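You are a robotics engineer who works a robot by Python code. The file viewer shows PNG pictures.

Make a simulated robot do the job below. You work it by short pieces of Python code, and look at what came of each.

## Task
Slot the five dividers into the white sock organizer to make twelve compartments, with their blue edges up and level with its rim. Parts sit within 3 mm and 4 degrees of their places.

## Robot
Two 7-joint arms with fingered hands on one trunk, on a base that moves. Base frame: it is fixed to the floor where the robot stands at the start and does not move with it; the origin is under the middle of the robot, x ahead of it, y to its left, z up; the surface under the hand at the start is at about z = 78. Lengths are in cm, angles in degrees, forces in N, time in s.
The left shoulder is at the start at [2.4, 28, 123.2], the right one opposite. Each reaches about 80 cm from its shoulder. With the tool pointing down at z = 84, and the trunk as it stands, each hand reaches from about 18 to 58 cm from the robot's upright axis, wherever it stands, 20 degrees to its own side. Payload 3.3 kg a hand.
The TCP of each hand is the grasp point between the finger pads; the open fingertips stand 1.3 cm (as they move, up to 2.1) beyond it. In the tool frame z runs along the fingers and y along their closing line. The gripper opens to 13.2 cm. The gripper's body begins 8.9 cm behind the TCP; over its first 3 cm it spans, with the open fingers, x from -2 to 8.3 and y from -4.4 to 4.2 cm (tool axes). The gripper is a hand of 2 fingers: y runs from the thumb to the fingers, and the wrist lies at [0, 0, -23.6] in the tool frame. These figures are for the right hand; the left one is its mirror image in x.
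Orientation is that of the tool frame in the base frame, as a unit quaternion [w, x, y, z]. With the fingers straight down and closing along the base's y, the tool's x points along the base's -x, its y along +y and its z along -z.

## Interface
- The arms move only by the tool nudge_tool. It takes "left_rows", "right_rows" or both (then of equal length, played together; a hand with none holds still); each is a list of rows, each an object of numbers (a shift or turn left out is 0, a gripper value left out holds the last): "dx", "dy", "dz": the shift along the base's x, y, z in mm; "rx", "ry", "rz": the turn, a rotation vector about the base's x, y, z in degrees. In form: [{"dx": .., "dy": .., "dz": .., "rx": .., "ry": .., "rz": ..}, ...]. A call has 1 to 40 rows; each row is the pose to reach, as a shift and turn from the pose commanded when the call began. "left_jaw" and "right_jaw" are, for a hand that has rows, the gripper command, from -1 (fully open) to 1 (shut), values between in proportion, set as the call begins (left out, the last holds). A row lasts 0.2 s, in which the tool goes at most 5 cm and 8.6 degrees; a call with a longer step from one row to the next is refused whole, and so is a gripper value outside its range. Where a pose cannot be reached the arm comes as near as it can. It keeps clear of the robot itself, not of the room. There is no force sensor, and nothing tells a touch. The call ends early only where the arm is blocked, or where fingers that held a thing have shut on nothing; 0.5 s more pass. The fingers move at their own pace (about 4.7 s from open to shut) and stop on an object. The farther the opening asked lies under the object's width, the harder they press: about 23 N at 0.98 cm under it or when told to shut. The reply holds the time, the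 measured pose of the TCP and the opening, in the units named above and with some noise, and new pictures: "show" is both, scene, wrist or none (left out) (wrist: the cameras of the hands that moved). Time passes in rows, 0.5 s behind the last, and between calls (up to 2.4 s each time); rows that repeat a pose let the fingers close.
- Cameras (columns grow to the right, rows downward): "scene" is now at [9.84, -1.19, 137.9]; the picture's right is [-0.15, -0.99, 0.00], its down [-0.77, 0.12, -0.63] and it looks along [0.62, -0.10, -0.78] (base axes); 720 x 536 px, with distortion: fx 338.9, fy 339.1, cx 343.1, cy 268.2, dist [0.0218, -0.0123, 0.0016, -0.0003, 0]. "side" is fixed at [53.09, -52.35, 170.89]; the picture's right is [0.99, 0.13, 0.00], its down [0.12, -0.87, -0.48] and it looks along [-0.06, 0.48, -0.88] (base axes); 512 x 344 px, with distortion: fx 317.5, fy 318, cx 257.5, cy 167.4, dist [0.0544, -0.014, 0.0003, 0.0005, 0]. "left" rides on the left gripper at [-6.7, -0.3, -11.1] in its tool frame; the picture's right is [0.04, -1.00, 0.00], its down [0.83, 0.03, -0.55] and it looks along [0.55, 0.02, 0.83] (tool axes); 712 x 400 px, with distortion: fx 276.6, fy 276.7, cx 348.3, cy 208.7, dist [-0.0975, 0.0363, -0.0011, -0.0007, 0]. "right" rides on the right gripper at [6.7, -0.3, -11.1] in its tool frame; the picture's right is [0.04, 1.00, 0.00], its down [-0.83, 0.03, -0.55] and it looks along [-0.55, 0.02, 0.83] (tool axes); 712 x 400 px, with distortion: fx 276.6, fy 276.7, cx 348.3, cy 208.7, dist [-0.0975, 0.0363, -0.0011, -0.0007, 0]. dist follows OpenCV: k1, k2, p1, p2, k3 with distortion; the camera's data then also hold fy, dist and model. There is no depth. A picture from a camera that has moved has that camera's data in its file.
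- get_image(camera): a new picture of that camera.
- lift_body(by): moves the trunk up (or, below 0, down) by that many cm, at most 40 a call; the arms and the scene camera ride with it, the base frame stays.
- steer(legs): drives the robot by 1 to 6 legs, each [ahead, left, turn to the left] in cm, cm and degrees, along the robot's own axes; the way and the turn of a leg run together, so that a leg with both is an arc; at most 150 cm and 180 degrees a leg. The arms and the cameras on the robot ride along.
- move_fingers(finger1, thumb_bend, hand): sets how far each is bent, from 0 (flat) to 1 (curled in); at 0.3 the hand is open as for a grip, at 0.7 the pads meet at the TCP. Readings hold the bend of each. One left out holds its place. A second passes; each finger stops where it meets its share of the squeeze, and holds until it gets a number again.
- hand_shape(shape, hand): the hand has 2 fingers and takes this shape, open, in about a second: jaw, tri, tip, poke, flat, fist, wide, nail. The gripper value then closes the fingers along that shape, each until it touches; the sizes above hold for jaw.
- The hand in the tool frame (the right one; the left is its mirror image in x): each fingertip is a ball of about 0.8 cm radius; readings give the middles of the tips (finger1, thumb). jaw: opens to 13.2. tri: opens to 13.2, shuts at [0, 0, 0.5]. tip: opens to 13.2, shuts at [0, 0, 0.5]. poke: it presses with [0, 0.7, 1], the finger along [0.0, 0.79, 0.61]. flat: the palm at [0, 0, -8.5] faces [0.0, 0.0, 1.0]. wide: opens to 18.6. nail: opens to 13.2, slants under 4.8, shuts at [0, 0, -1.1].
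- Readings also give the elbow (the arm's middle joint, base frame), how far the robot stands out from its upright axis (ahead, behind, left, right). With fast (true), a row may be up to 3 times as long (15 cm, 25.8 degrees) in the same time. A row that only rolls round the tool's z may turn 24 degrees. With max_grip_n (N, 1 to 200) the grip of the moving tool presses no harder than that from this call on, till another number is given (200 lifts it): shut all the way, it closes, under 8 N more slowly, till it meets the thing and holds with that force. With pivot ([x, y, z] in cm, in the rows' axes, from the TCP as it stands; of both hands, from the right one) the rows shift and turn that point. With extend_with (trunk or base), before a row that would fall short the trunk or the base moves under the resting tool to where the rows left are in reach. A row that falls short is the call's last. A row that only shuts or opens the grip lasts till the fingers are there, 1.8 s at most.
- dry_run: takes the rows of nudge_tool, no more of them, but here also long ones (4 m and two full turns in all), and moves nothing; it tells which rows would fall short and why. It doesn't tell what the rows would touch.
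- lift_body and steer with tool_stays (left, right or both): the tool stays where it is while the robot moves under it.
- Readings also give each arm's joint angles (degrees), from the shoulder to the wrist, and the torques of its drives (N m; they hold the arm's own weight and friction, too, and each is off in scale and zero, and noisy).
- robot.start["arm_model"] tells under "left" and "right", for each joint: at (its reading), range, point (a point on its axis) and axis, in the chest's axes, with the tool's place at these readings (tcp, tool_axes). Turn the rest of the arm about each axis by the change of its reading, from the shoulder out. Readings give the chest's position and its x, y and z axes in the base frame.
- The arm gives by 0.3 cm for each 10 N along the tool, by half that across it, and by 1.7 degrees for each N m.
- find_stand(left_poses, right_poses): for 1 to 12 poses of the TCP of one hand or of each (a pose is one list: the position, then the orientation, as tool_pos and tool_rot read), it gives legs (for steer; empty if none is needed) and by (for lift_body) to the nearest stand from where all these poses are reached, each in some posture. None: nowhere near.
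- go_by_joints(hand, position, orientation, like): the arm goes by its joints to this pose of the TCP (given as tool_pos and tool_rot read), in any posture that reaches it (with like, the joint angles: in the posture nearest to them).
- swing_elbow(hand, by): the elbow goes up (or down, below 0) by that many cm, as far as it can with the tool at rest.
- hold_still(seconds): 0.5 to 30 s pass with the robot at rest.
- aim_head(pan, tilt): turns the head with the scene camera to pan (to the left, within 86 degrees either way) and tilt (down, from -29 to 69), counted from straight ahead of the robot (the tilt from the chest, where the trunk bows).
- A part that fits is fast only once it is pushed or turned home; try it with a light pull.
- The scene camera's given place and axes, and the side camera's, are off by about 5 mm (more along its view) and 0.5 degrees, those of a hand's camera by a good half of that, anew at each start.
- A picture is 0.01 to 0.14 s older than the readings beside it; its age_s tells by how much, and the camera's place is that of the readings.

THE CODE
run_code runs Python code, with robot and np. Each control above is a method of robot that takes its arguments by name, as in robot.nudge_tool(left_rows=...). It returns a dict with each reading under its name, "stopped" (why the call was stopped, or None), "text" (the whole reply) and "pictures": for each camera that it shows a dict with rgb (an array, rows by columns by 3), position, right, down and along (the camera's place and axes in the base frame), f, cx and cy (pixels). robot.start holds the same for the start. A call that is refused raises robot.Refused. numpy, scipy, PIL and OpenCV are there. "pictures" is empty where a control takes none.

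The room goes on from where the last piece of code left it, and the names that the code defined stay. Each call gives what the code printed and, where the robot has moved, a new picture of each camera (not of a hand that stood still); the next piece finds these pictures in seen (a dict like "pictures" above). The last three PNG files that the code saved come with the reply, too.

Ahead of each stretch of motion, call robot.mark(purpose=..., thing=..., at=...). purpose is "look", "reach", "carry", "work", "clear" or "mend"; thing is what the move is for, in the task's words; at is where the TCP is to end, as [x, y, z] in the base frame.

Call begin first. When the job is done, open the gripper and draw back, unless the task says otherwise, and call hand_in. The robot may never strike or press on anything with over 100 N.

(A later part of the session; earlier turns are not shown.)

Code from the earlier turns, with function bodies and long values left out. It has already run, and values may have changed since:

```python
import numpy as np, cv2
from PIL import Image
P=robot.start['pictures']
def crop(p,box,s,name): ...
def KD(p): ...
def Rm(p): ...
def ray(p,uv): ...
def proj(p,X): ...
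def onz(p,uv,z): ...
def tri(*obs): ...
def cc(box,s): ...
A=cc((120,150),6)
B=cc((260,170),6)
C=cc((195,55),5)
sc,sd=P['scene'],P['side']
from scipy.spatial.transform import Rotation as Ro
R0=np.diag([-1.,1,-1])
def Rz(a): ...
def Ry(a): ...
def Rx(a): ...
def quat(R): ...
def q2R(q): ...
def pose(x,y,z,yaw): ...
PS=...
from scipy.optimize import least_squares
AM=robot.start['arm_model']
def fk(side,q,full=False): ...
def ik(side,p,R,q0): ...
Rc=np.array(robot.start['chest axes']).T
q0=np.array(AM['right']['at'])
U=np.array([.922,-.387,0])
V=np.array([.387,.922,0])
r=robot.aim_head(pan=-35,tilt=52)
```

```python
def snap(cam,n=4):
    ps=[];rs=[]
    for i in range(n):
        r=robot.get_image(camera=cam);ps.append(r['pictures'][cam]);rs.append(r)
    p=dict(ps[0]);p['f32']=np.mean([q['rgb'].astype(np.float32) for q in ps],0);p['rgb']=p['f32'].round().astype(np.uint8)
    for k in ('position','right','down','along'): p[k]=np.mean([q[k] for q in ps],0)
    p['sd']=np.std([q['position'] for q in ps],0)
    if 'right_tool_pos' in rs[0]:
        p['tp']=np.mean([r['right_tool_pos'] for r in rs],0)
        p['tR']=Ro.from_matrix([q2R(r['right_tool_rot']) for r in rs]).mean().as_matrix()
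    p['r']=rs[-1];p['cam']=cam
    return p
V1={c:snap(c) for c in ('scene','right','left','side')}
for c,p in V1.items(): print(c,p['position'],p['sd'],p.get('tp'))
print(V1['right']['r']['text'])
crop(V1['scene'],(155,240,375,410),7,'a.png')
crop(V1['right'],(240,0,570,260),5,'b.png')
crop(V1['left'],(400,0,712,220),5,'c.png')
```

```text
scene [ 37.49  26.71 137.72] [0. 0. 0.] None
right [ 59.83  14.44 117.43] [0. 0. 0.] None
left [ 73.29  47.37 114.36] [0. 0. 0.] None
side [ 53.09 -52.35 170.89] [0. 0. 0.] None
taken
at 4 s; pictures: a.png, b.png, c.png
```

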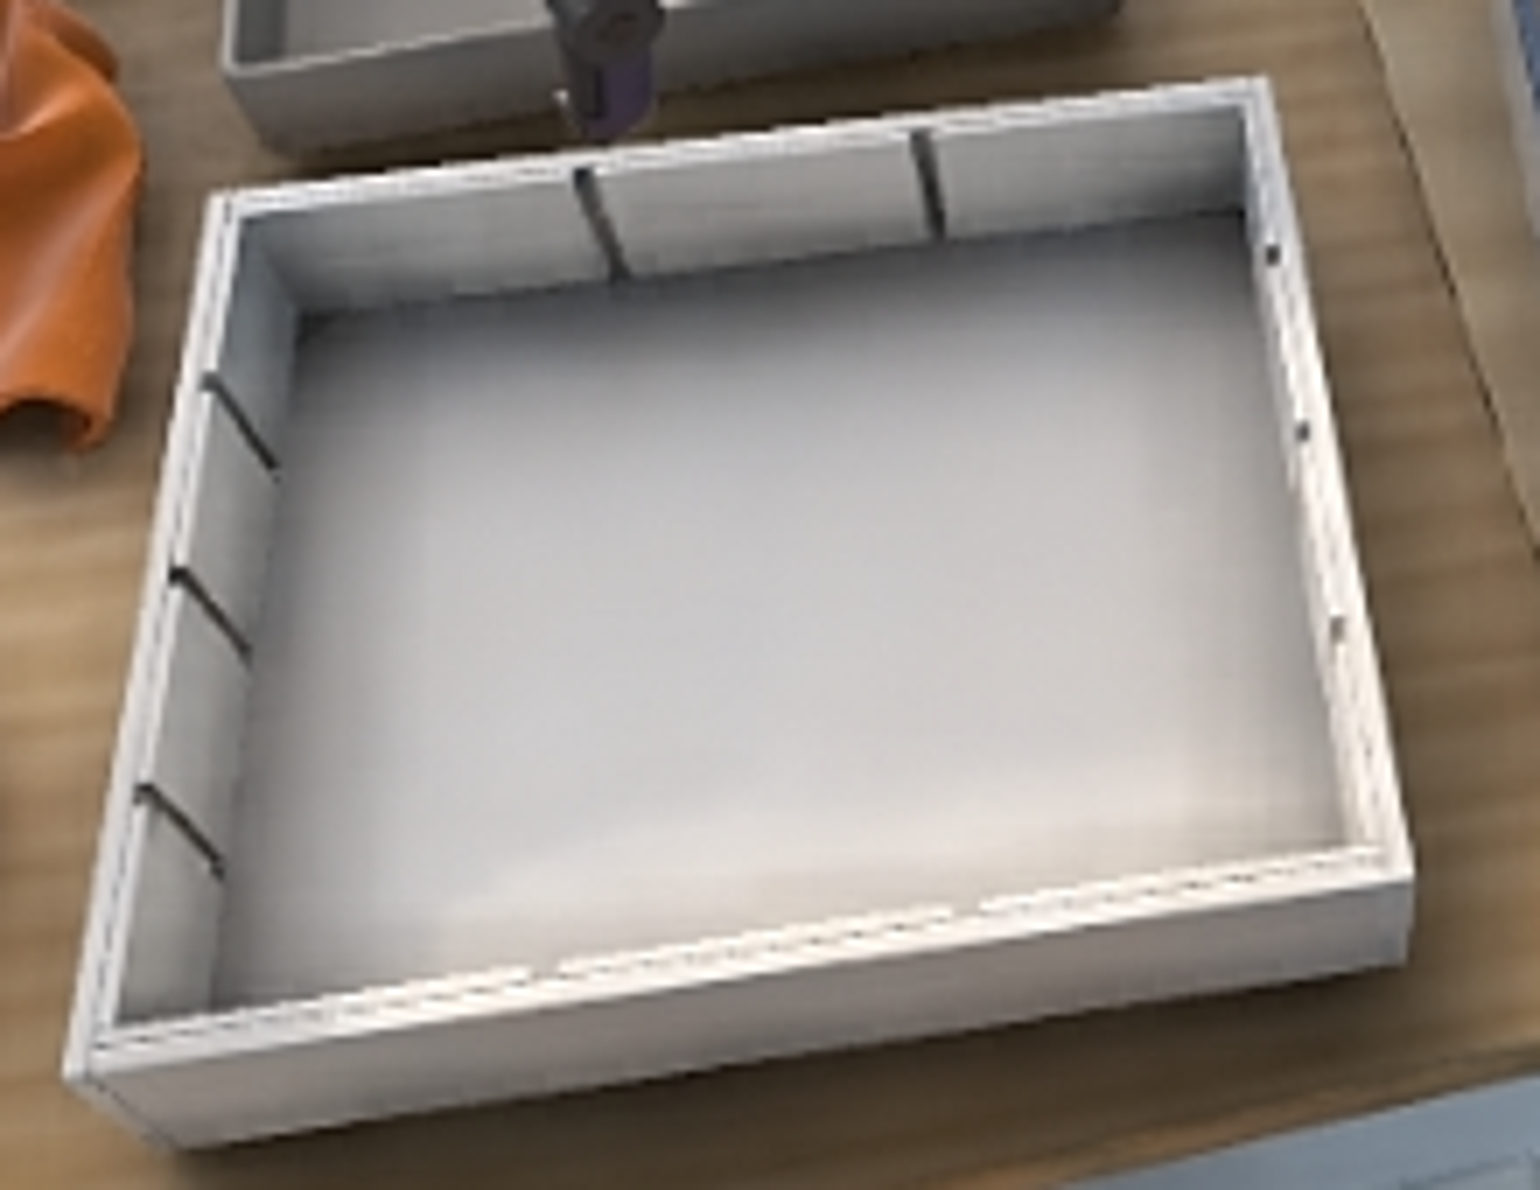

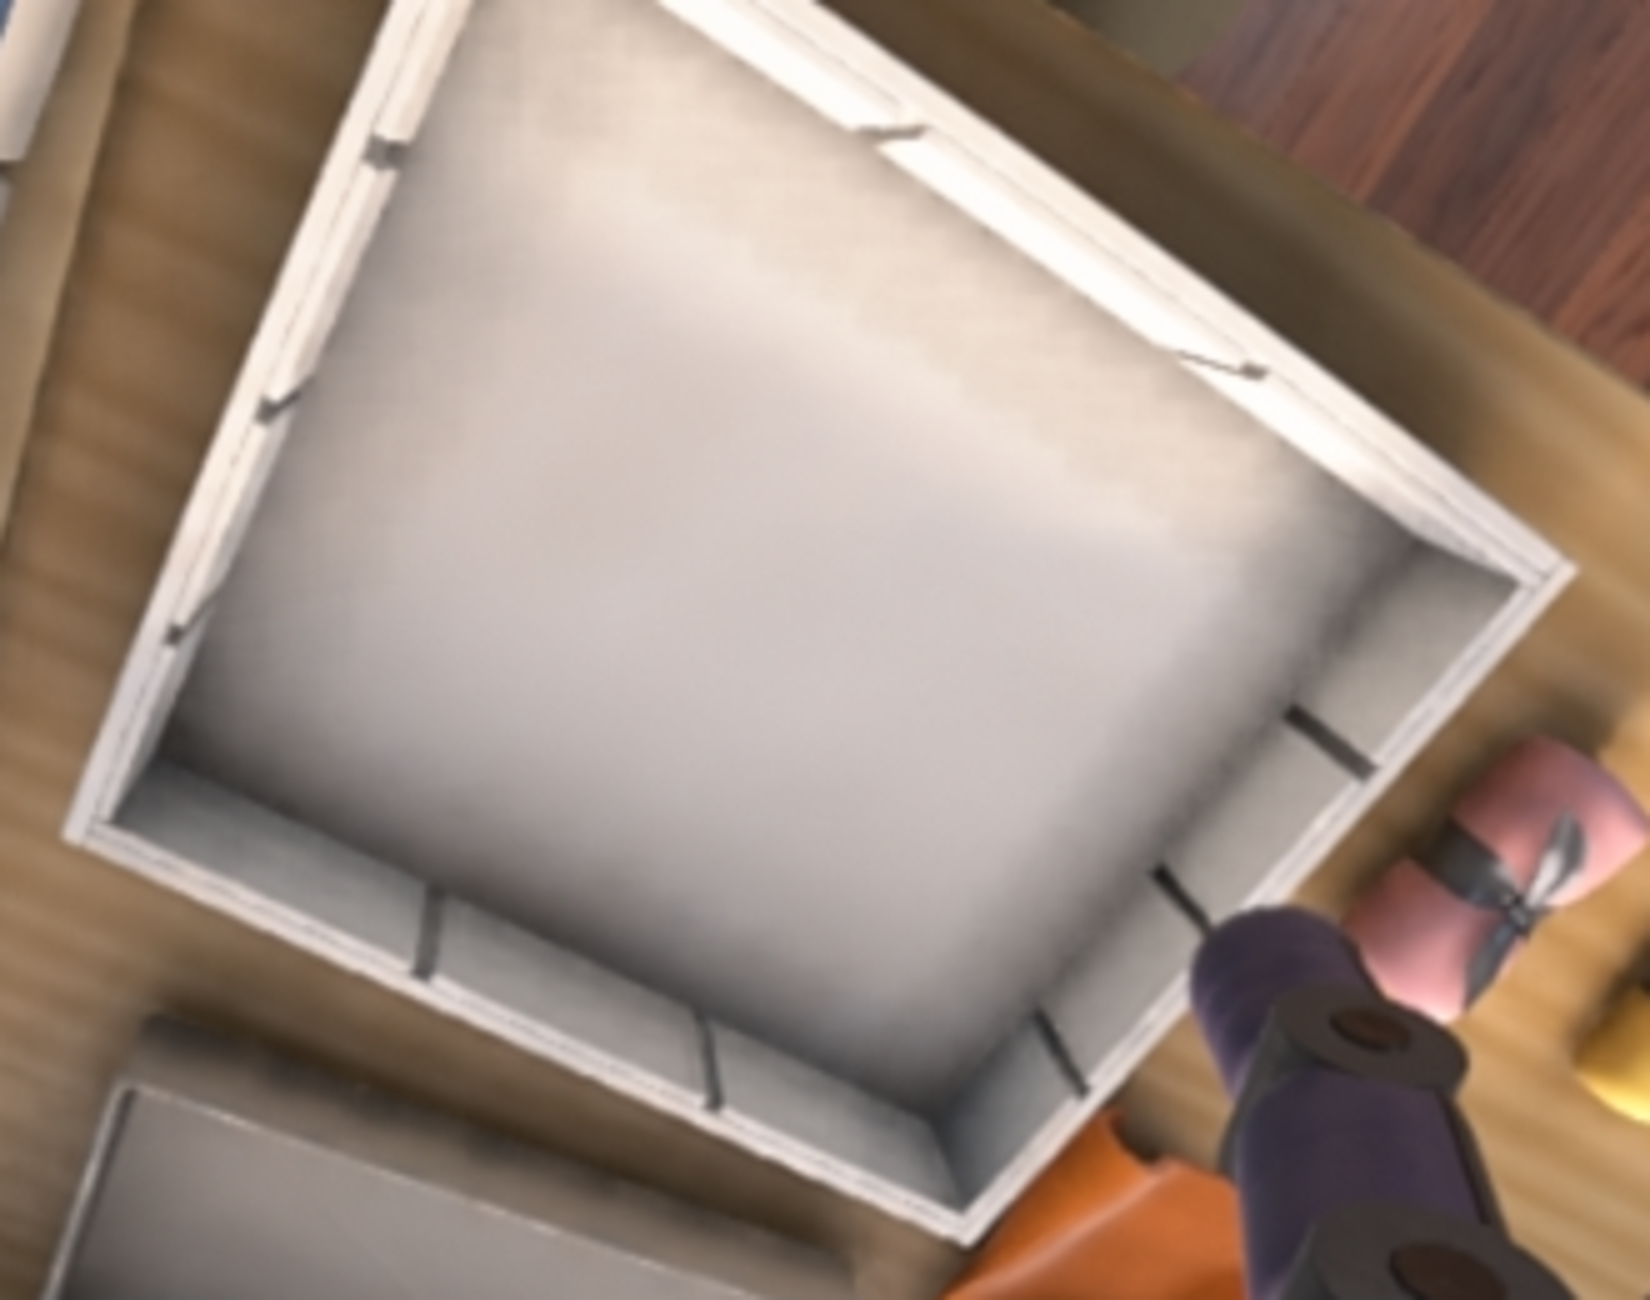

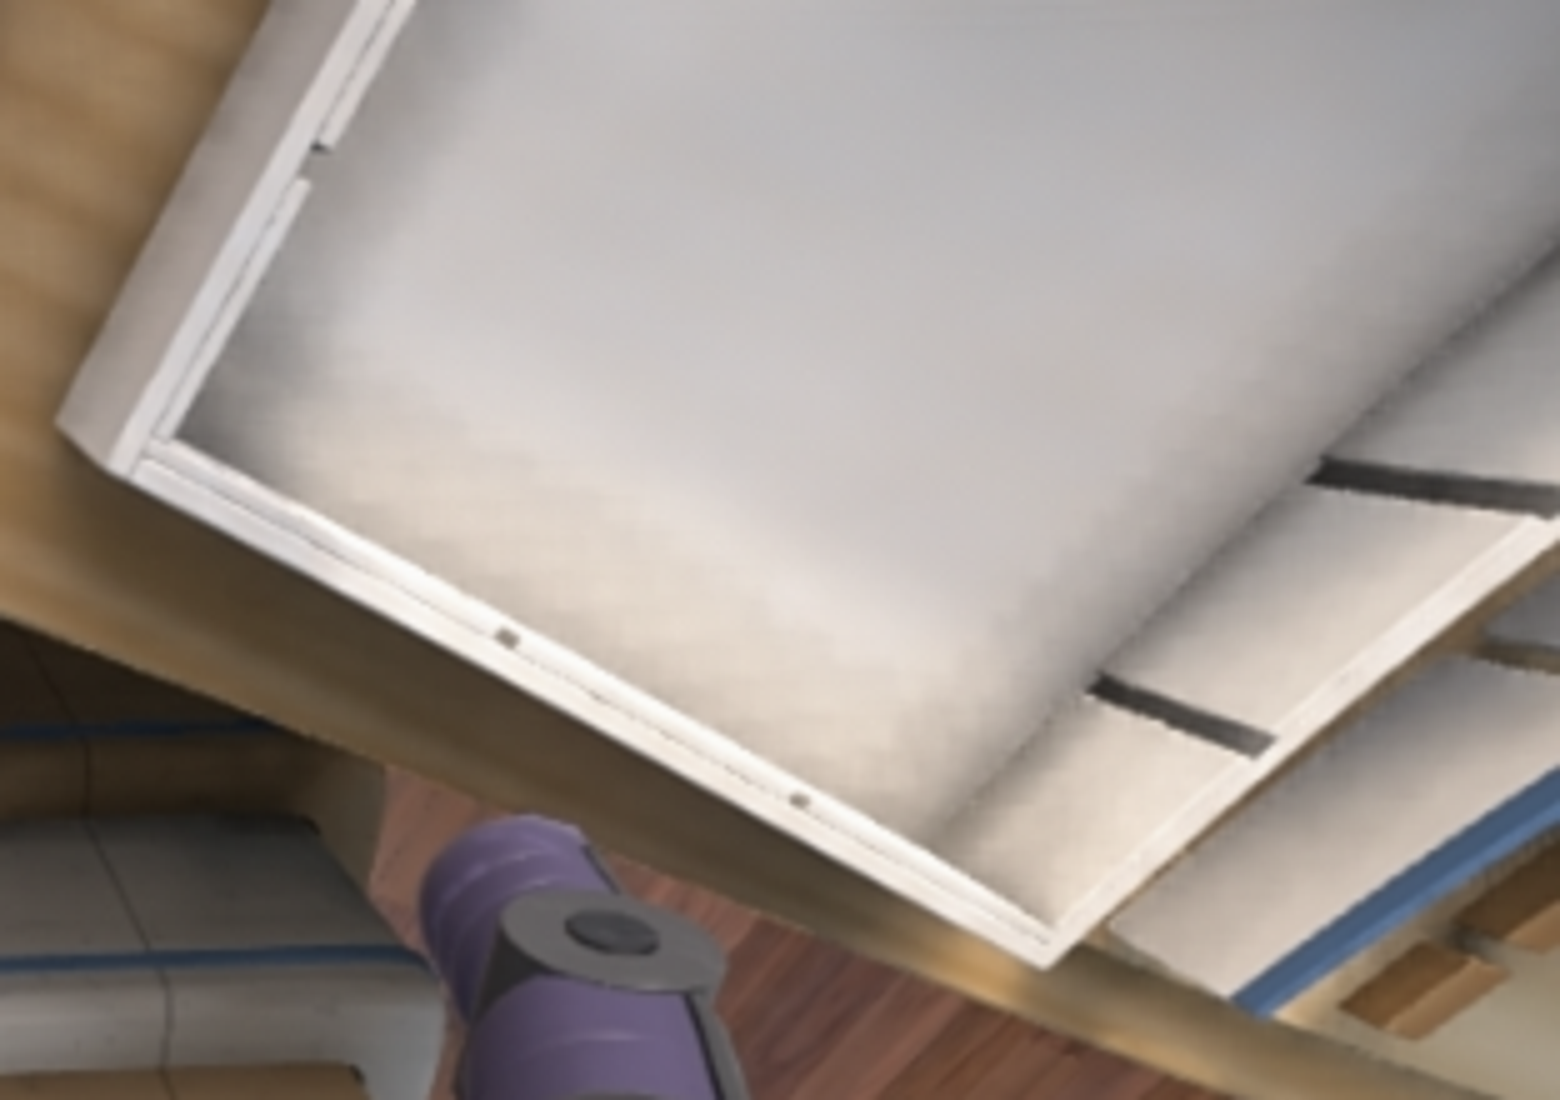

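```python
A1=cc((155,240),7);B1=cc((240,0),5);C1=cc((400,0),5)
cor={'FL':[(V1['scene'],A1(212,192)),(V1['right'],B1(968,1248)),(sd,C(978,220)),(sc,A(390,150))],
'FR':[(V1['scene'],A1(1268,76)),(V1['right'],B1(61,836)),(sd,C(783,530)),(sc,A(1037,297))],
'NR':[(V1['scene'],A1(1414,872)),(V1['left'],C1(1046,968)),(sd,C(445,352)),(sc,A(737,757))],
'NL':[(V1['scene'],A1(63,1078)),(V1['right'],B1(1578,569)),(V1['left'],C1(106,468)),(sd,C(665,80))]}
CX={}
for k,o in cor.items():
    X,e=tri(*o);CX[k]=X;print(k,X,np.round(e,2),tri(*o[:2])[0])
for a,b in (('FL','FR'),('NL','NR'),('FL','NL'),('FR','NR')):
    d=CX[a]-CX[b];print(a,b,np.linalg.norm(d),np.degrees(np.arctan2(d[1],d[0])))
def rect(p,O,ex,ey,xr,yr,s,name=None,grid=True):
    xs=np.arange(xr[0],xr[1],1/s);ys=np.arange(yr[0],yr[1],1/s)
    G=np.array(O)+xs[None,:,None]*np.array(ex)+ys[:,None,None]*np.array(ey)
    Xc=(G-p['position'])@Rm(p).T;x=Xc[...,0]/Xc[...,2];y=Xc[...,1]/Xc[...,2]
    k1,k2,p1,p2,k3=p['dist'];r2=x*x+y*y;f=1+k1*r2+k2*r2*r2
    u=p['f']*(x*f+2*p1*x*y+p2*(r2+2*x*x))+p['cx'];v=p['fy']*(y*f+p1*(r2+2*y*y)+2*p2*x*y)+p['cy']
    im=cv2.remap(p['rgb'],u.astype(np.float32),v.astype(np.float32),cv2.INTER_CUBIC)
    if grid:
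        for g in range(int(np.ceil(xr[0])),int(xr[1])+1):
            c=int(round((g-xr[0])*s));cv2.line(im,(c,0),(c,8),(255,0,0));cv2.putText(im,str(g),(c-6,20),0,.4,(255,0,0))
        for g in range(int(np.ceil(yr[0])),int(yr[1])+1):
            c=int(round((g-yr[0])*s));cv2.line(im,(0,c),(8,c),(255,0,0));cv2.putText(im,str(g),(10,c+4),0,.4,(255,0,0))
    if name: Image.fromarray(im).save(name)
    return im
bc=np.mean(list(CX.values()),0);print(bc)
bu=Rz(-26.5)[:,0];bv=Rz(-26.5)[:,1]
rect(V1['right'],bc,-bv,-bu,(-16,16),(-14,14),45,'a.png')
crop(V1['scene'],(345,190,600,380),6,'b.png')
crop(V1['right'],(0,0,280,200),5,'c.png')
```

```text
FL [88.65 28.06 85.17] [0.15 0.71 0.35 0.44] [86.92 27.95 86.91]
FR [75.66  1.44 84.43] [0.26 0.74 0.22 0.5 ] [74.06  2.8  87.03]
NR [53.69 12.43 84.12] [0.25 0.47 0.49 0.45] [53.76 12.32 83.69]
NL [67.18 39.74 83.98] [0.55 0.42 0.3  0.24] [66.62 38.93 85.59]
FL FR 29.63294428209707 63.97709621766456
NL NR 30.46552700657374 63.7171178999306
FL NL 24.4762285968773 -28.55139330651446
FR NR 24.565382969528837 -26.576999330142897
[71.29 20.42 84.42]
at 4 s; pictures: a.png, b.png, c.png
```

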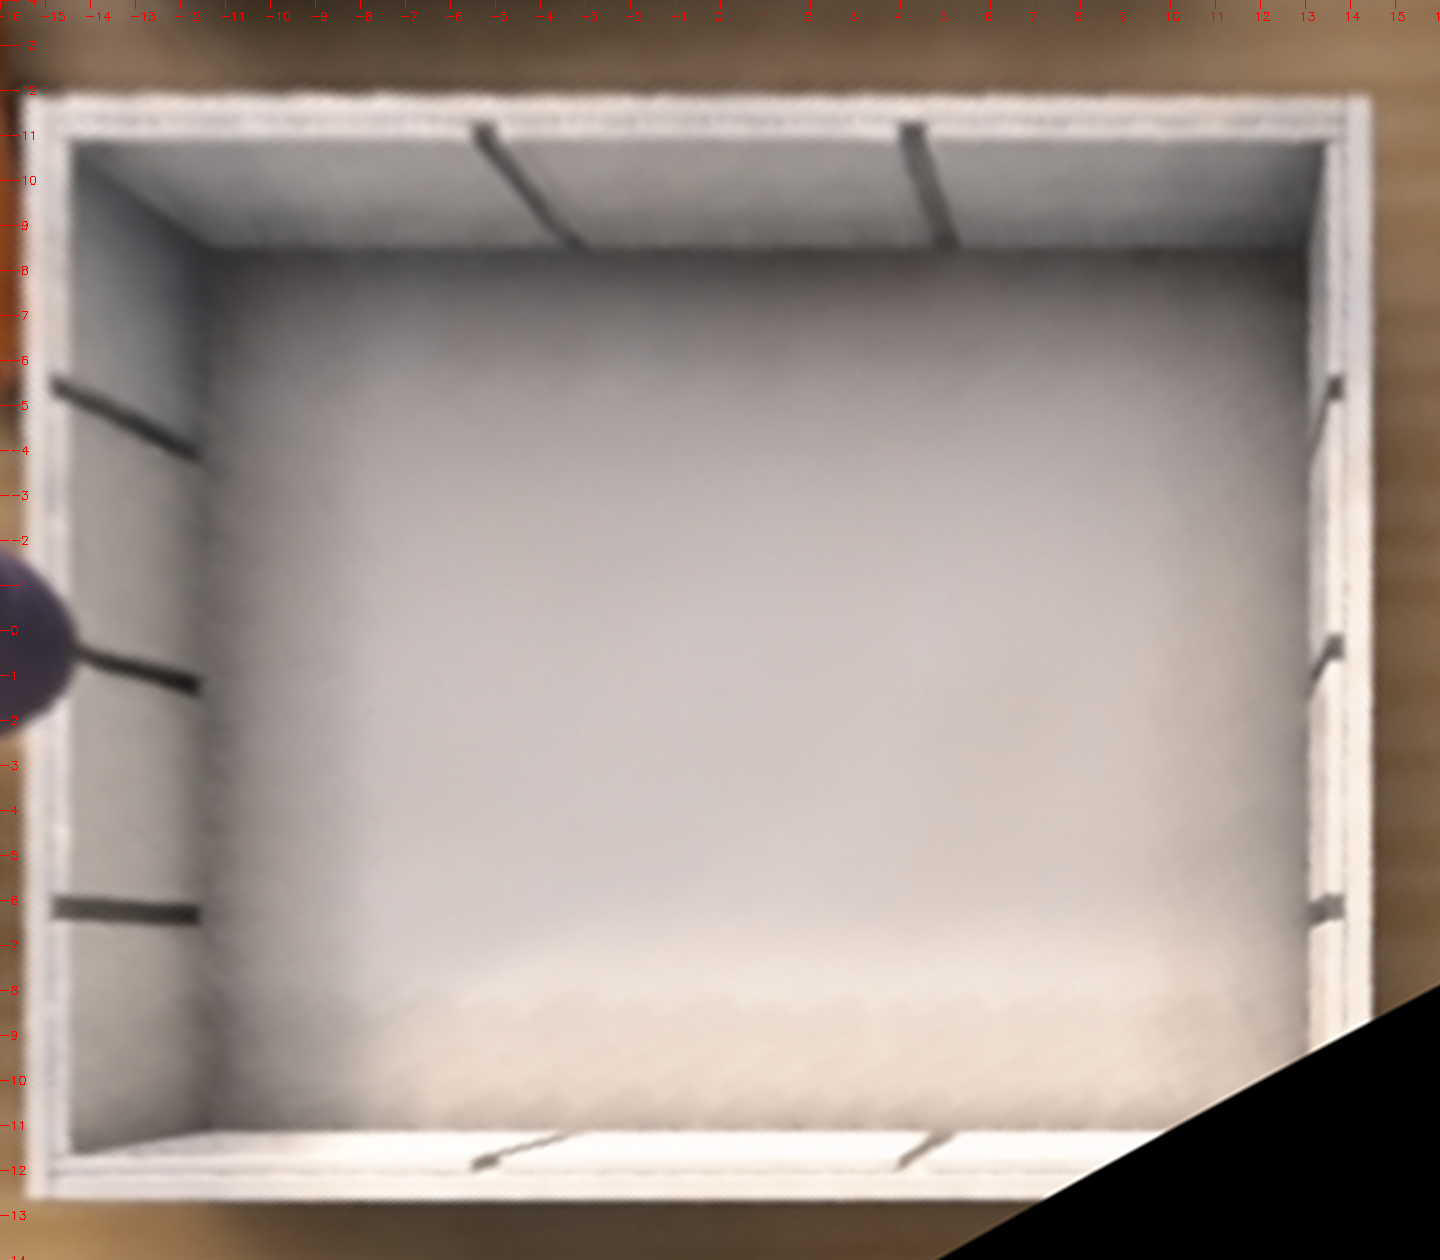

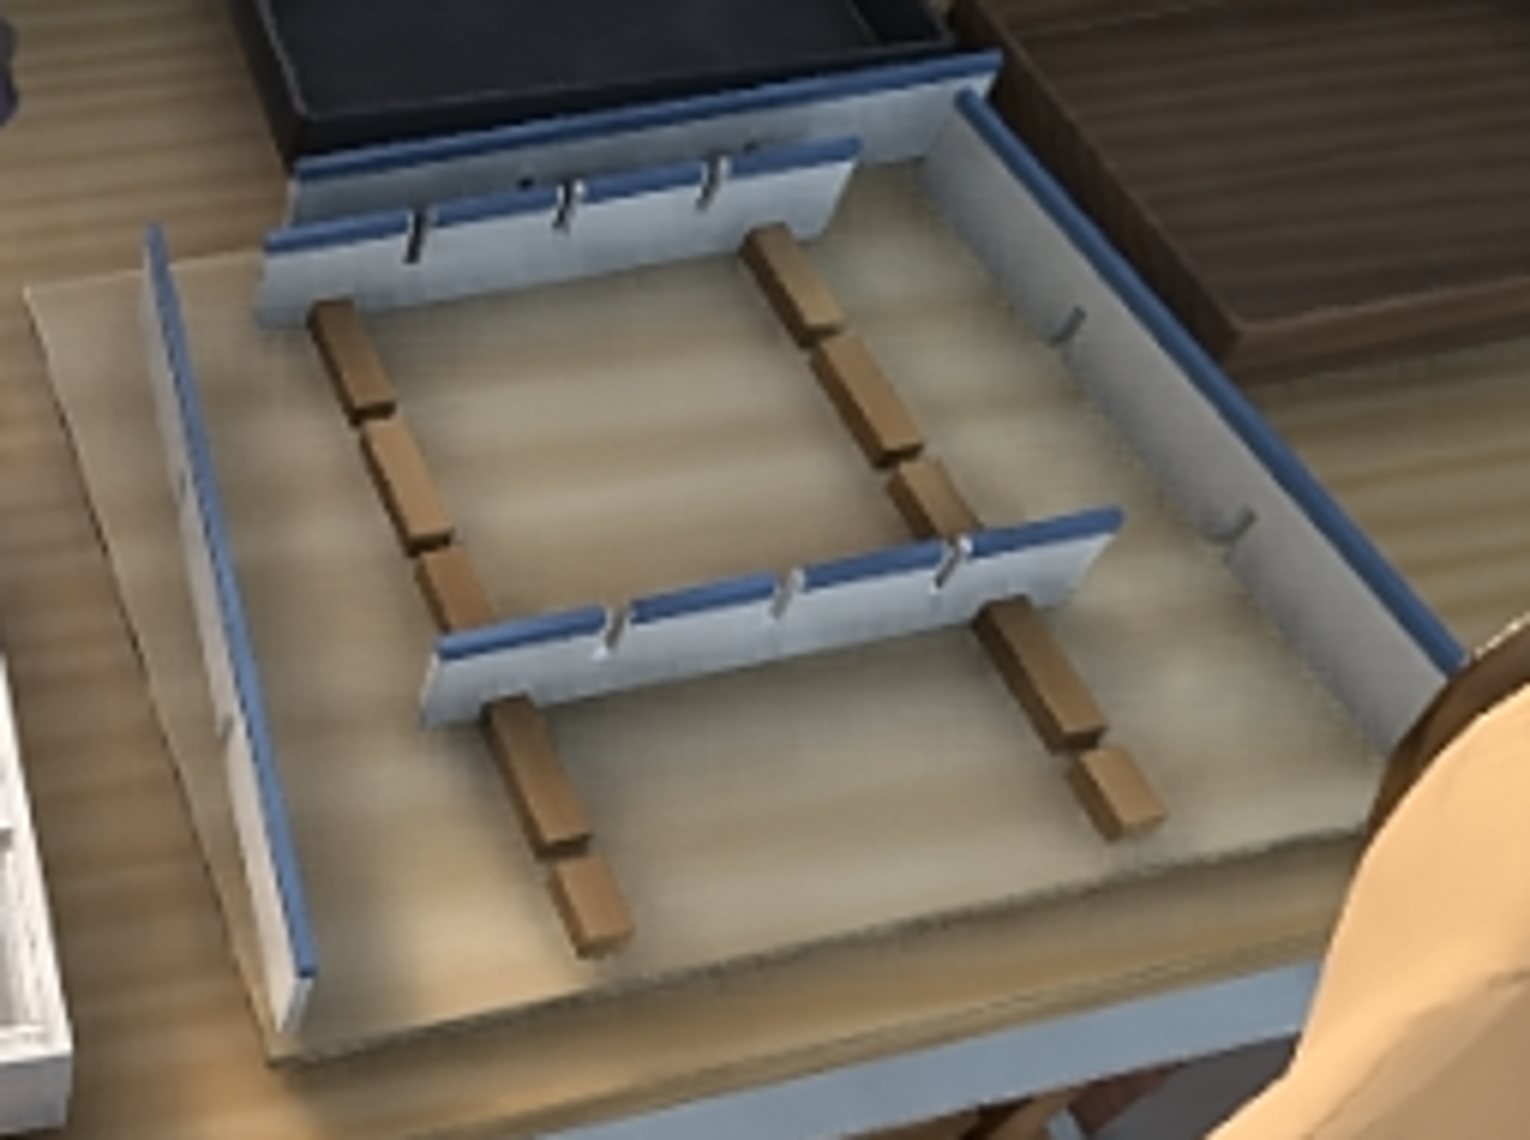

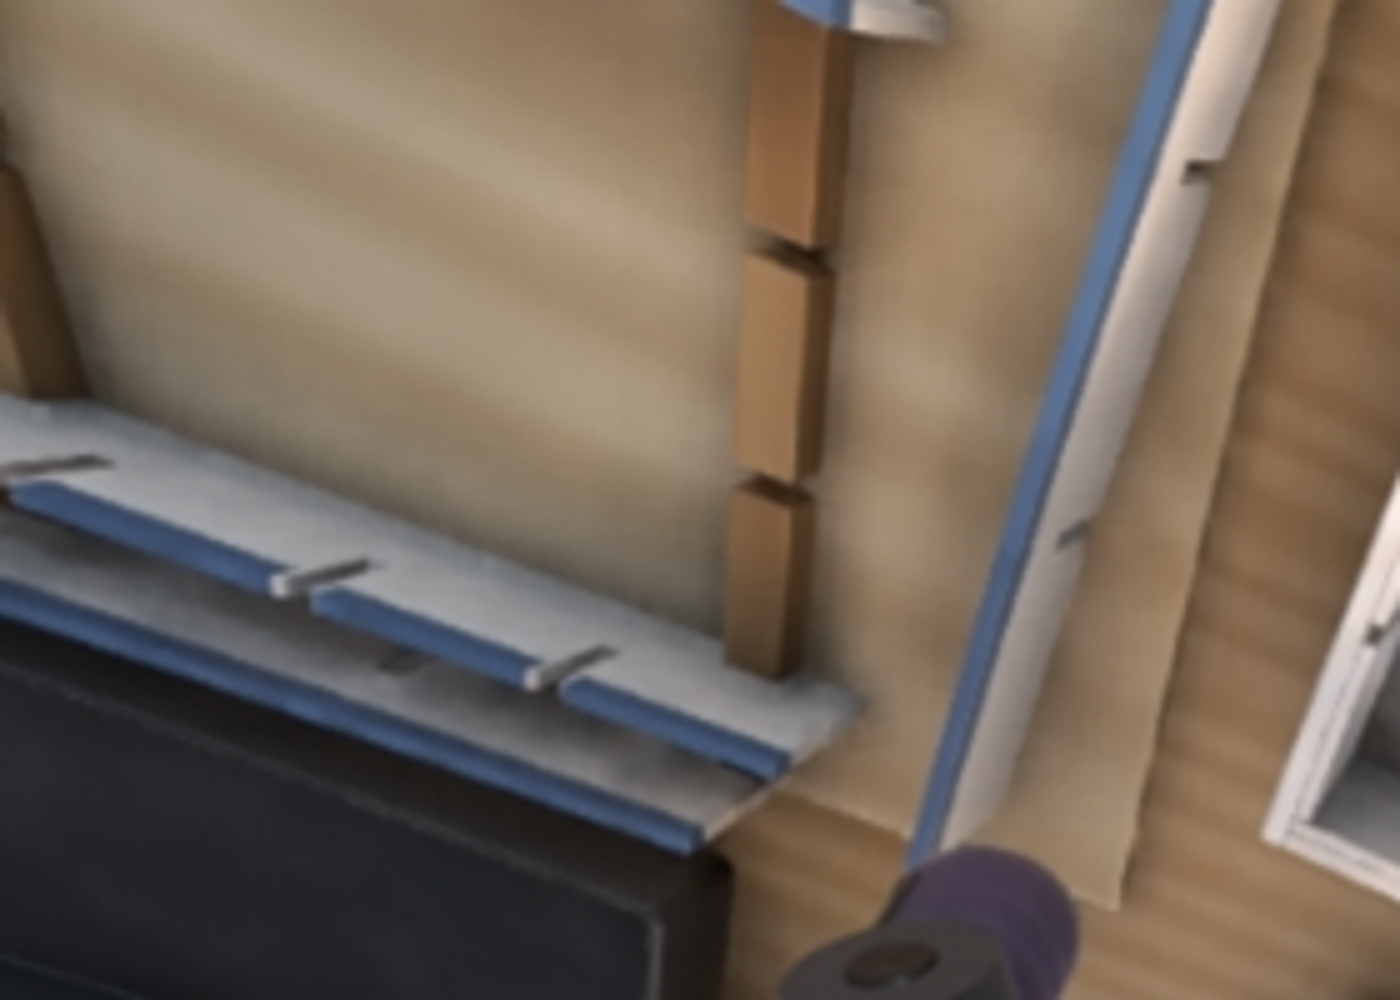

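```python
D0=cc((190,60),5);E1=cc((345,190),6);F1=cc((0,0),5);r0=P['right'];r1=V1['right'];s1=V1['scene']
G0=cc((420,190),5)
obs={'L near':[(sc,B(113,660)),(sd,C(408,438)),(s1,E1(306,966))],
'L far':[(sc,B(437,137)),(sd,C(803,680)),(s1,E1(153,226)),(r0,D0(962,1260))],
'S1 left':[(sc,B(403,497)),(sd,C(482,590)),(s1,E1(440,640)),(r0,D0(1153,875))],
'S1 right':[(sc,B(1076,625)),(sd,C(296,915)),(s1,E1(1122,511)),(r0,D0(419,598))],
'S2 left':[(sc,B(521,175)),(sd,C(754,720)),(s1,E1(267,236)),(r0,D0(893,1208)),(r1,F1(775,775))],
'S2 right':[(sc,B(1107,272)),(sd,C(581,1085)),(s1,E1(861,142)),(r0,D0(278,1020))],
'B left':[(sc,B(592,133)),(sd,C(795,775)),(s1,E1(297,164)),(r0,D0(803,1243)),(r1,F1(692,850))],
'B right':[(sc,B(1303,248)),(sd,C(572,1252)),(s1,E1(1001,55))],
'R near':[(sc,B(1300,908)),(sd,C(83,945)),(r0,D0(229,152))],
'R far':[(sc,B(1249,266)),(sd,C(571,1192)),(s1,E1(965,91)),(r0,D0(112,1005))]}
obs.update({k:list(v) for k,v in cor.items()})
obs['FR'].append((r0,G0(72,594)));obs['NL'].append((r0,G0(1096,453)))
# bundle with per-mount camera errors
mounts={id(sc):0,id(s1):0,id(sd):1,id(r0):2,id(r1):2,id(V1['left']):3}
def corr(p,e):
    q=dict(p);R=Rm(p);Rn=cv2.Rodrigues(np.radians(np.array(e[3:],float)))[0].T@R
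    q['position']=np.array(p['position'])+R.T@e[:3];q['right'],q['down'],q['along']=Rn;return q
ks=list(obs)
def res(x):
    E=x[:24].reshape(4,6);zd,zb=x[24:26];XY=x[26:].reshape(-1,2);out=[]
    for i,k in enumerate(ks):
        X=np.r_[XY[i],zb if k in cor else zd]
        for p,uv in obs[k]: out+=list((proj(corr(p,E[mounts[id(p)]]),X)[0]-uv)/.5)
    out+=list((E/np.array([[.4,.4,.6,.4,.4,.4]]*2+[[.2,.2,.3,.25,.25,.25]]*2)).ravel());return np.array(out)
x0=np.r_[np.zeros(24),84.4,84.4,np.ravel([tri(*obs[k])[0][:2] for k in ks])]
s=least_squares(res,x0,loss='soft_l1');print(np.sqrt(np.mean(s.fun**2)));EE=s.x[:24].reshape(4,6);print(EE,s.x[24:26])
PT={k:np.r_[s.x[26+2*i:28+2*i],s.x[25] if k in cor else s.x[24]] for i,k in enumerate(ks)}
for a,b in (('L far','L near'),('S1 left','S1 right'),('S2 left','S2 right'),('B left','B right'),('R far','R near'),('FL','FR'),('NL','NR'),('FL','NL'),('FR','NR')):
    d=PT[a]-PT[b];print(a,(PT[a]+PT[b])/2,round(np.linalg.norm(d),2),round(np.degrees(np.arctan2(d[1],d[0])),2))
CMD={'right':[np.array([66.51,14.68,106.32]),q2R([-0.0015,0.003,1,0.001])],'left':[np.array([66.7,47.83,103.08]),q2R([-.0015,.004,1,0])]}
def row(side,p,R):
    d=(np.array(p)-CMD[side][0])*10;rv=np.degrees(Ro.from_matrix(R@CMD[side][1].T).as_rotvec())
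    return dict(zip(('dx','dy','dz','rx','ry','rz'),map(float,np.r_[d,rv])))
for k,ps in PS.items():
    r=robot.dry_run(right_rows=[row('right',np.array(ps[:3])+[0,0,10],q2R(ps[3:])),row('right',np.array(ps[:3])-[0,0,1],q2R(ps[3:]))]);print(k,r['text'])
```

```text
0.6683919206167955
[[-0.12  0.01 -0.09 -0.52 -0.14 -0.3 ]
 [ 0.33 -0.31  0.27 -0.03 -0.05  0.15]
 [-0.3  -0.04  0.05  0.1  -0.12  0.07]
 [ 0.2   0.12  0.12 -0.09  0.04  0.11]] [83.75 83.95]
L far [64.32 -1.34 83.75] 28.97 -29.26
S1 left [ 53.03 -15.58  83.75] 23.57 67.81
S2 left [ 69.53 -22.36  83.75] 23.58 67.4
B left [ 70.72 -28.14  83.75] 29.03 67.23
R far [ 50.85 -34.3   83.75] 29.01 -18.33
FL [82.41 15.19 83.95] 30.29 63.27
NL [60.26 26.24 83.95] 30.29 63.52
FL [78.12 34.26 83.95] 24.82 -26.5
FR [64.55  7.17 83.95] 24.69 -26.51
S1 right hand would fall short: row 1 (row 1: joint 3, 5 at its end (1 is at the shoulder); short by 1.2 cm and 2.0 degrees; another posture of the arm reaches the last pose; with extend_with the robot looks for a place from which the rows are in reach)
right fingertips at the last pose, as now bent (base frame): [[46.0, -13.4, 81.6], [59.8, -19.0, 81.6]]
S2 every row is in reach
right fingertips at the last pose, as now bent (base frame): [[62.3, -20.2, 81.6], [76.1, -25.8, 81.6]]
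B every row is in reach
right fingertips at the last pose, as now bent (base frame): [[63.4, -25.8, 81.6], [77.2, -31.4, 81.6]]
L every row is in reach
right fingertips at the last pose, as now bent (base frame): [[67.5, 4.3, 81.6], [60.3, -8.6, 81.6]]
R right hand would fall short: row 1, 2 (row 1: joint 3, 5 at its end (1 is at the shoulder); short by 20.2 cm and 6.0 degrees; another posture of the arm reaches the last pose; with extend_with the robot looks for a place from which the rows are in reach)
right fingertips at the last pose, as now bent (base frame): [[53.1, -27.7, 81.6], [48.5, -41.8, 81.6]]
bs1 every row is in reach
right fingertips at the last pose, as now bent (base frame): [[76.2, 30.5, 82.6], [69.6, 17.2, 82.6]]
bs2 every row is in reach
right fingertips at the last pose, as now bent (base frame): [[72.0, 21.9, 82.6], [65.4, 8.6, 82.6]]
bl1 every row is in reach
right fingertips at the last pose, as now bent (base frame): [[69.3, 20.1, 82.6], [82.5, 13.6, 82.6]]
bl3 every row is in reach
right fingertips at the last pose, as now bent (base frame): [[59.0, 25.4, 82.6], [72.2, 18.9, 82.6]]
blh every row is in reach
right fingertips at the last pose, as now bent (base frame): [[69.3, 20.1, 91.6], [82.5, 13.6, 91.6]]
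at 4 s; pictures: scene, side
```

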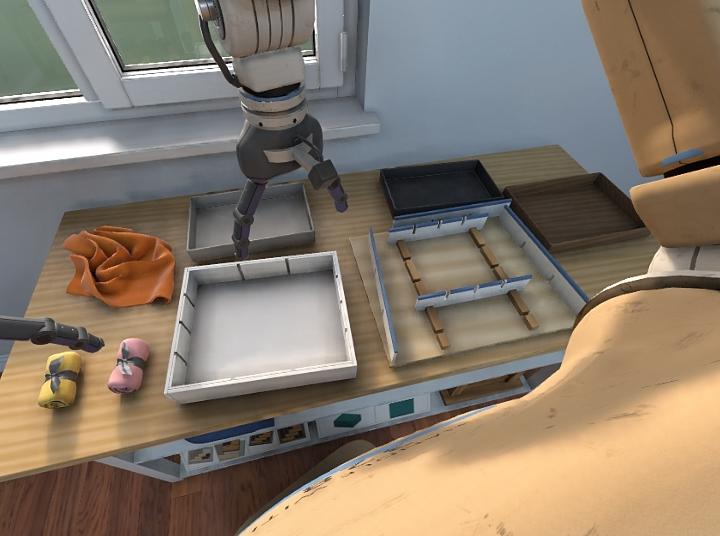

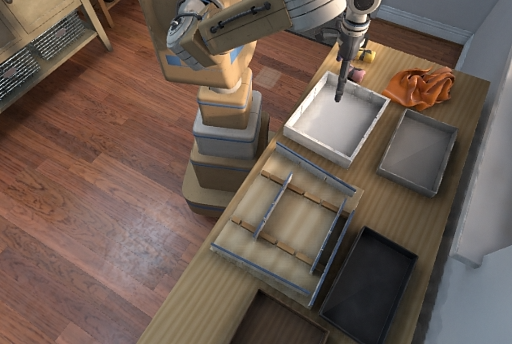

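```python
def TR(yaw): return Rz(yaw)@R0
def dry(wps,side='right'):
    r=robot.dry_run(**{side+'_rows':[row(side,p,R) for p,R in wps]});return r['text'].split('\n')[0][:260]
for z in (91,90,89):
    print(z,dry([([60,-2,94],TR(35)),([53,-15.6,z],TR(67.8)),([53,-15.6,82.5],TR(67.8)),([53,-15.6,z],TR(67.8)),([68,15,z],TR(-26.5))]))
for z in (91,89,87):
    print('R',z,dry([([70,15,z],TR(64)),([64,-15,z],TR(20)),([50.85,-34.3,z],TR(-18)),([50.85,-34.3,82.5],TR(-18))]))
    print('R',z,dry([([70,15,z],TR(64)),([50.85,-34.3,z],TR(-18)),([50.85,-34.3,82.5],TR(-18))]))
```

```text
91 every row is in reach
90 every row is in reach
89 every row is in reach
R 91 right hand would fall short: row 3 (row 3: joint 3, 5 at its end (1 is at the shoulder); short by 7.1 cm and 12.0 degrees; another posture of the arm reaches the last pose; with extend_with the robot looks for a place from which the rows are in reach)
R 91 right hand would fall short: row 2 (row 2: joint 3, 5 at its end (1 is at the shoulder); short by 10.9 cm and 17.0 degrees; another posture of the arm reaches the last pose; with extend_with the robot looks for a place from which the rows are in reach)
R 89 every row is in reach
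R 89 every row is in reach
R 87 every row is in reach
R 87 every row is in reach
at 4 s; pictures: scene, side
```

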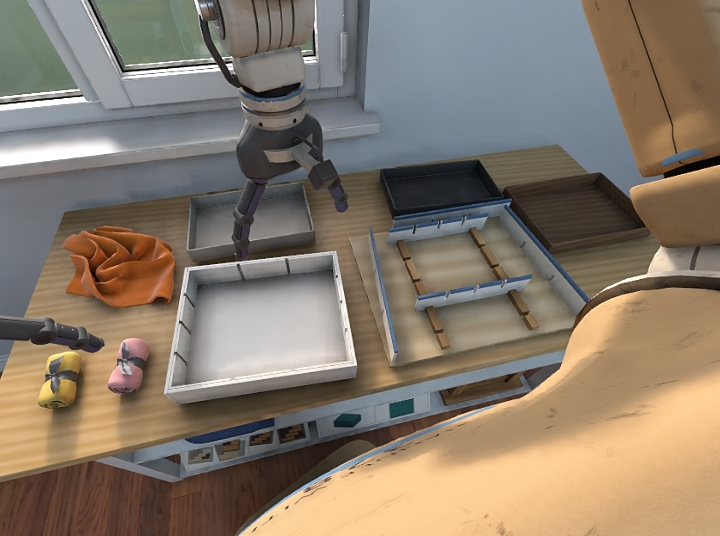

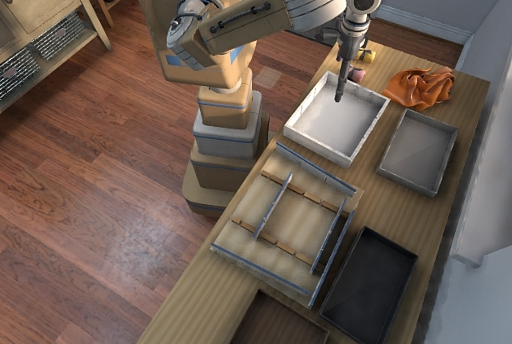

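```python
from scipy.interpolate import PchipInterpolator
LAST={}
def jaw(w): return float(np.clip(1-2*w/13.2,-1,1))
def plan(side,wps,step=3.5,rstep=7,nmin=1,hold=0):
    p0,Rr=CMD[side]
    K=[np.zeros(6)]+[np.r_[np.array(p,float)-p0,np.degrees(Ro.from_matrix(R@Rr.T).as_rotvec())] for p,R in wps]
    K=np.array(K);d=np.diff(K,axis=0)
    t=np.r_[0,np.cumsum(np.maximum(np.maximum(np.linalg.norm(d[:,:3],axis=1)/step,np.linalg.norm(d[:,3:],axis=1)/rstep),1e-3))]
    f=PchipInterpolator(t,K)
    n=max(nmin,int(np.ceil(t[-1])))
    while True:
        s=np.arange(n+1)/n;s=.45*s+.55*(3*s*s-2*s**3);Y=f(s*t[-1]);dd=np.diff(Y,axis=0)
        if (np.linalg.norm(dd[:,:3],axis=1).max()<=step*1.25 and np.linalg.norm(dd[:,3:],axis=1).max()<=min(8.4,rstep*1.2)) or n>=40-hold: break
        n+=1
    Y=list(Y[1:])+[Y[-1]]*hold
    return [dict(zip(('dx','dy','dz','rx','ry','rz'),map(float,np.r_[y[:3]*10,y[3:]]))) for y in Y]
def eul(R): return Ro.from_matrix(R@R0.T).as_euler('ZYX',degrees=True)
def rep(r,side='right'):
    print('t',r['time'],'stopped',r['stopped'],'pos',r[side+'_tool_pos'],'cmd',CMD[side][0],'ypr',eul(q2R(r[side+'_tool_rot'])),'cmd',eul(CMD[side][1]),'w',r[side+'_gripper_width'])
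    print('   tips',r[side+'_fingertips'],'bend',r[side+'_bend'],'q',r[side+'_joint angles'],'tau',r[side+'_joint torques'],'chest',r['chest position'])
def move(wps,side='right',w=None,step=3.5,rstep=7,nmin=1,hold=0,**kw):
    rows=plan(side,wps,step,rstep,nmin,hold);a={side+'_rows':rows}
    if w is not None:a[side+'_jaw']=jaw(w)
    r=robot.nudge_tool(**a,**kw);CMD[side]=[np.array(wps[-1][0],float),wps[-1][1]];LAST['r']=r
    rep(r,side)
    if r['stopped'] or 'short' in r['text']: print(r['text'])
    return r
S1=(PT['S1 left']+PT['S1 right'])/2
robot.mark(purpose='reach',thing='first short divider',at=[53.0,-15.6,82.7])
r=move([([60,-2,95],TR(35)),([S1[0],S1[1],87.5],TR(67.7))],w=2.0,hold=2)
V2=snap('right');V2s=snap('scene');V2['rd']=r
crop(V2,(200,0,500,400),3,'a.png');crop(V2s,(380,170,580,350),6,'b.png')
```

```text
t 8.2 stopped None pos [53.0, -15.8, 87.75] cmd [ 53.03 -15.58  87.5 ] ypr [67.57  0.16 -0.03] cmd [67.7  0.   0. ] w 1.88
   tips [[-0.04, 1.8, 0.51], [-0.07, -1.76, 0.57]] bend [0.64, 0.64] q [120.4, 84.5, -134.4, 122.8, -75.7, -6.1, -31.4] tau [5.57, -5.18, 5.65, 1.46, 0.09, -0.17, 0.06] chest [29.73, 31.11, 123.12]
at 8 s; pictures: scene, right, side, a.png, b.png
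```

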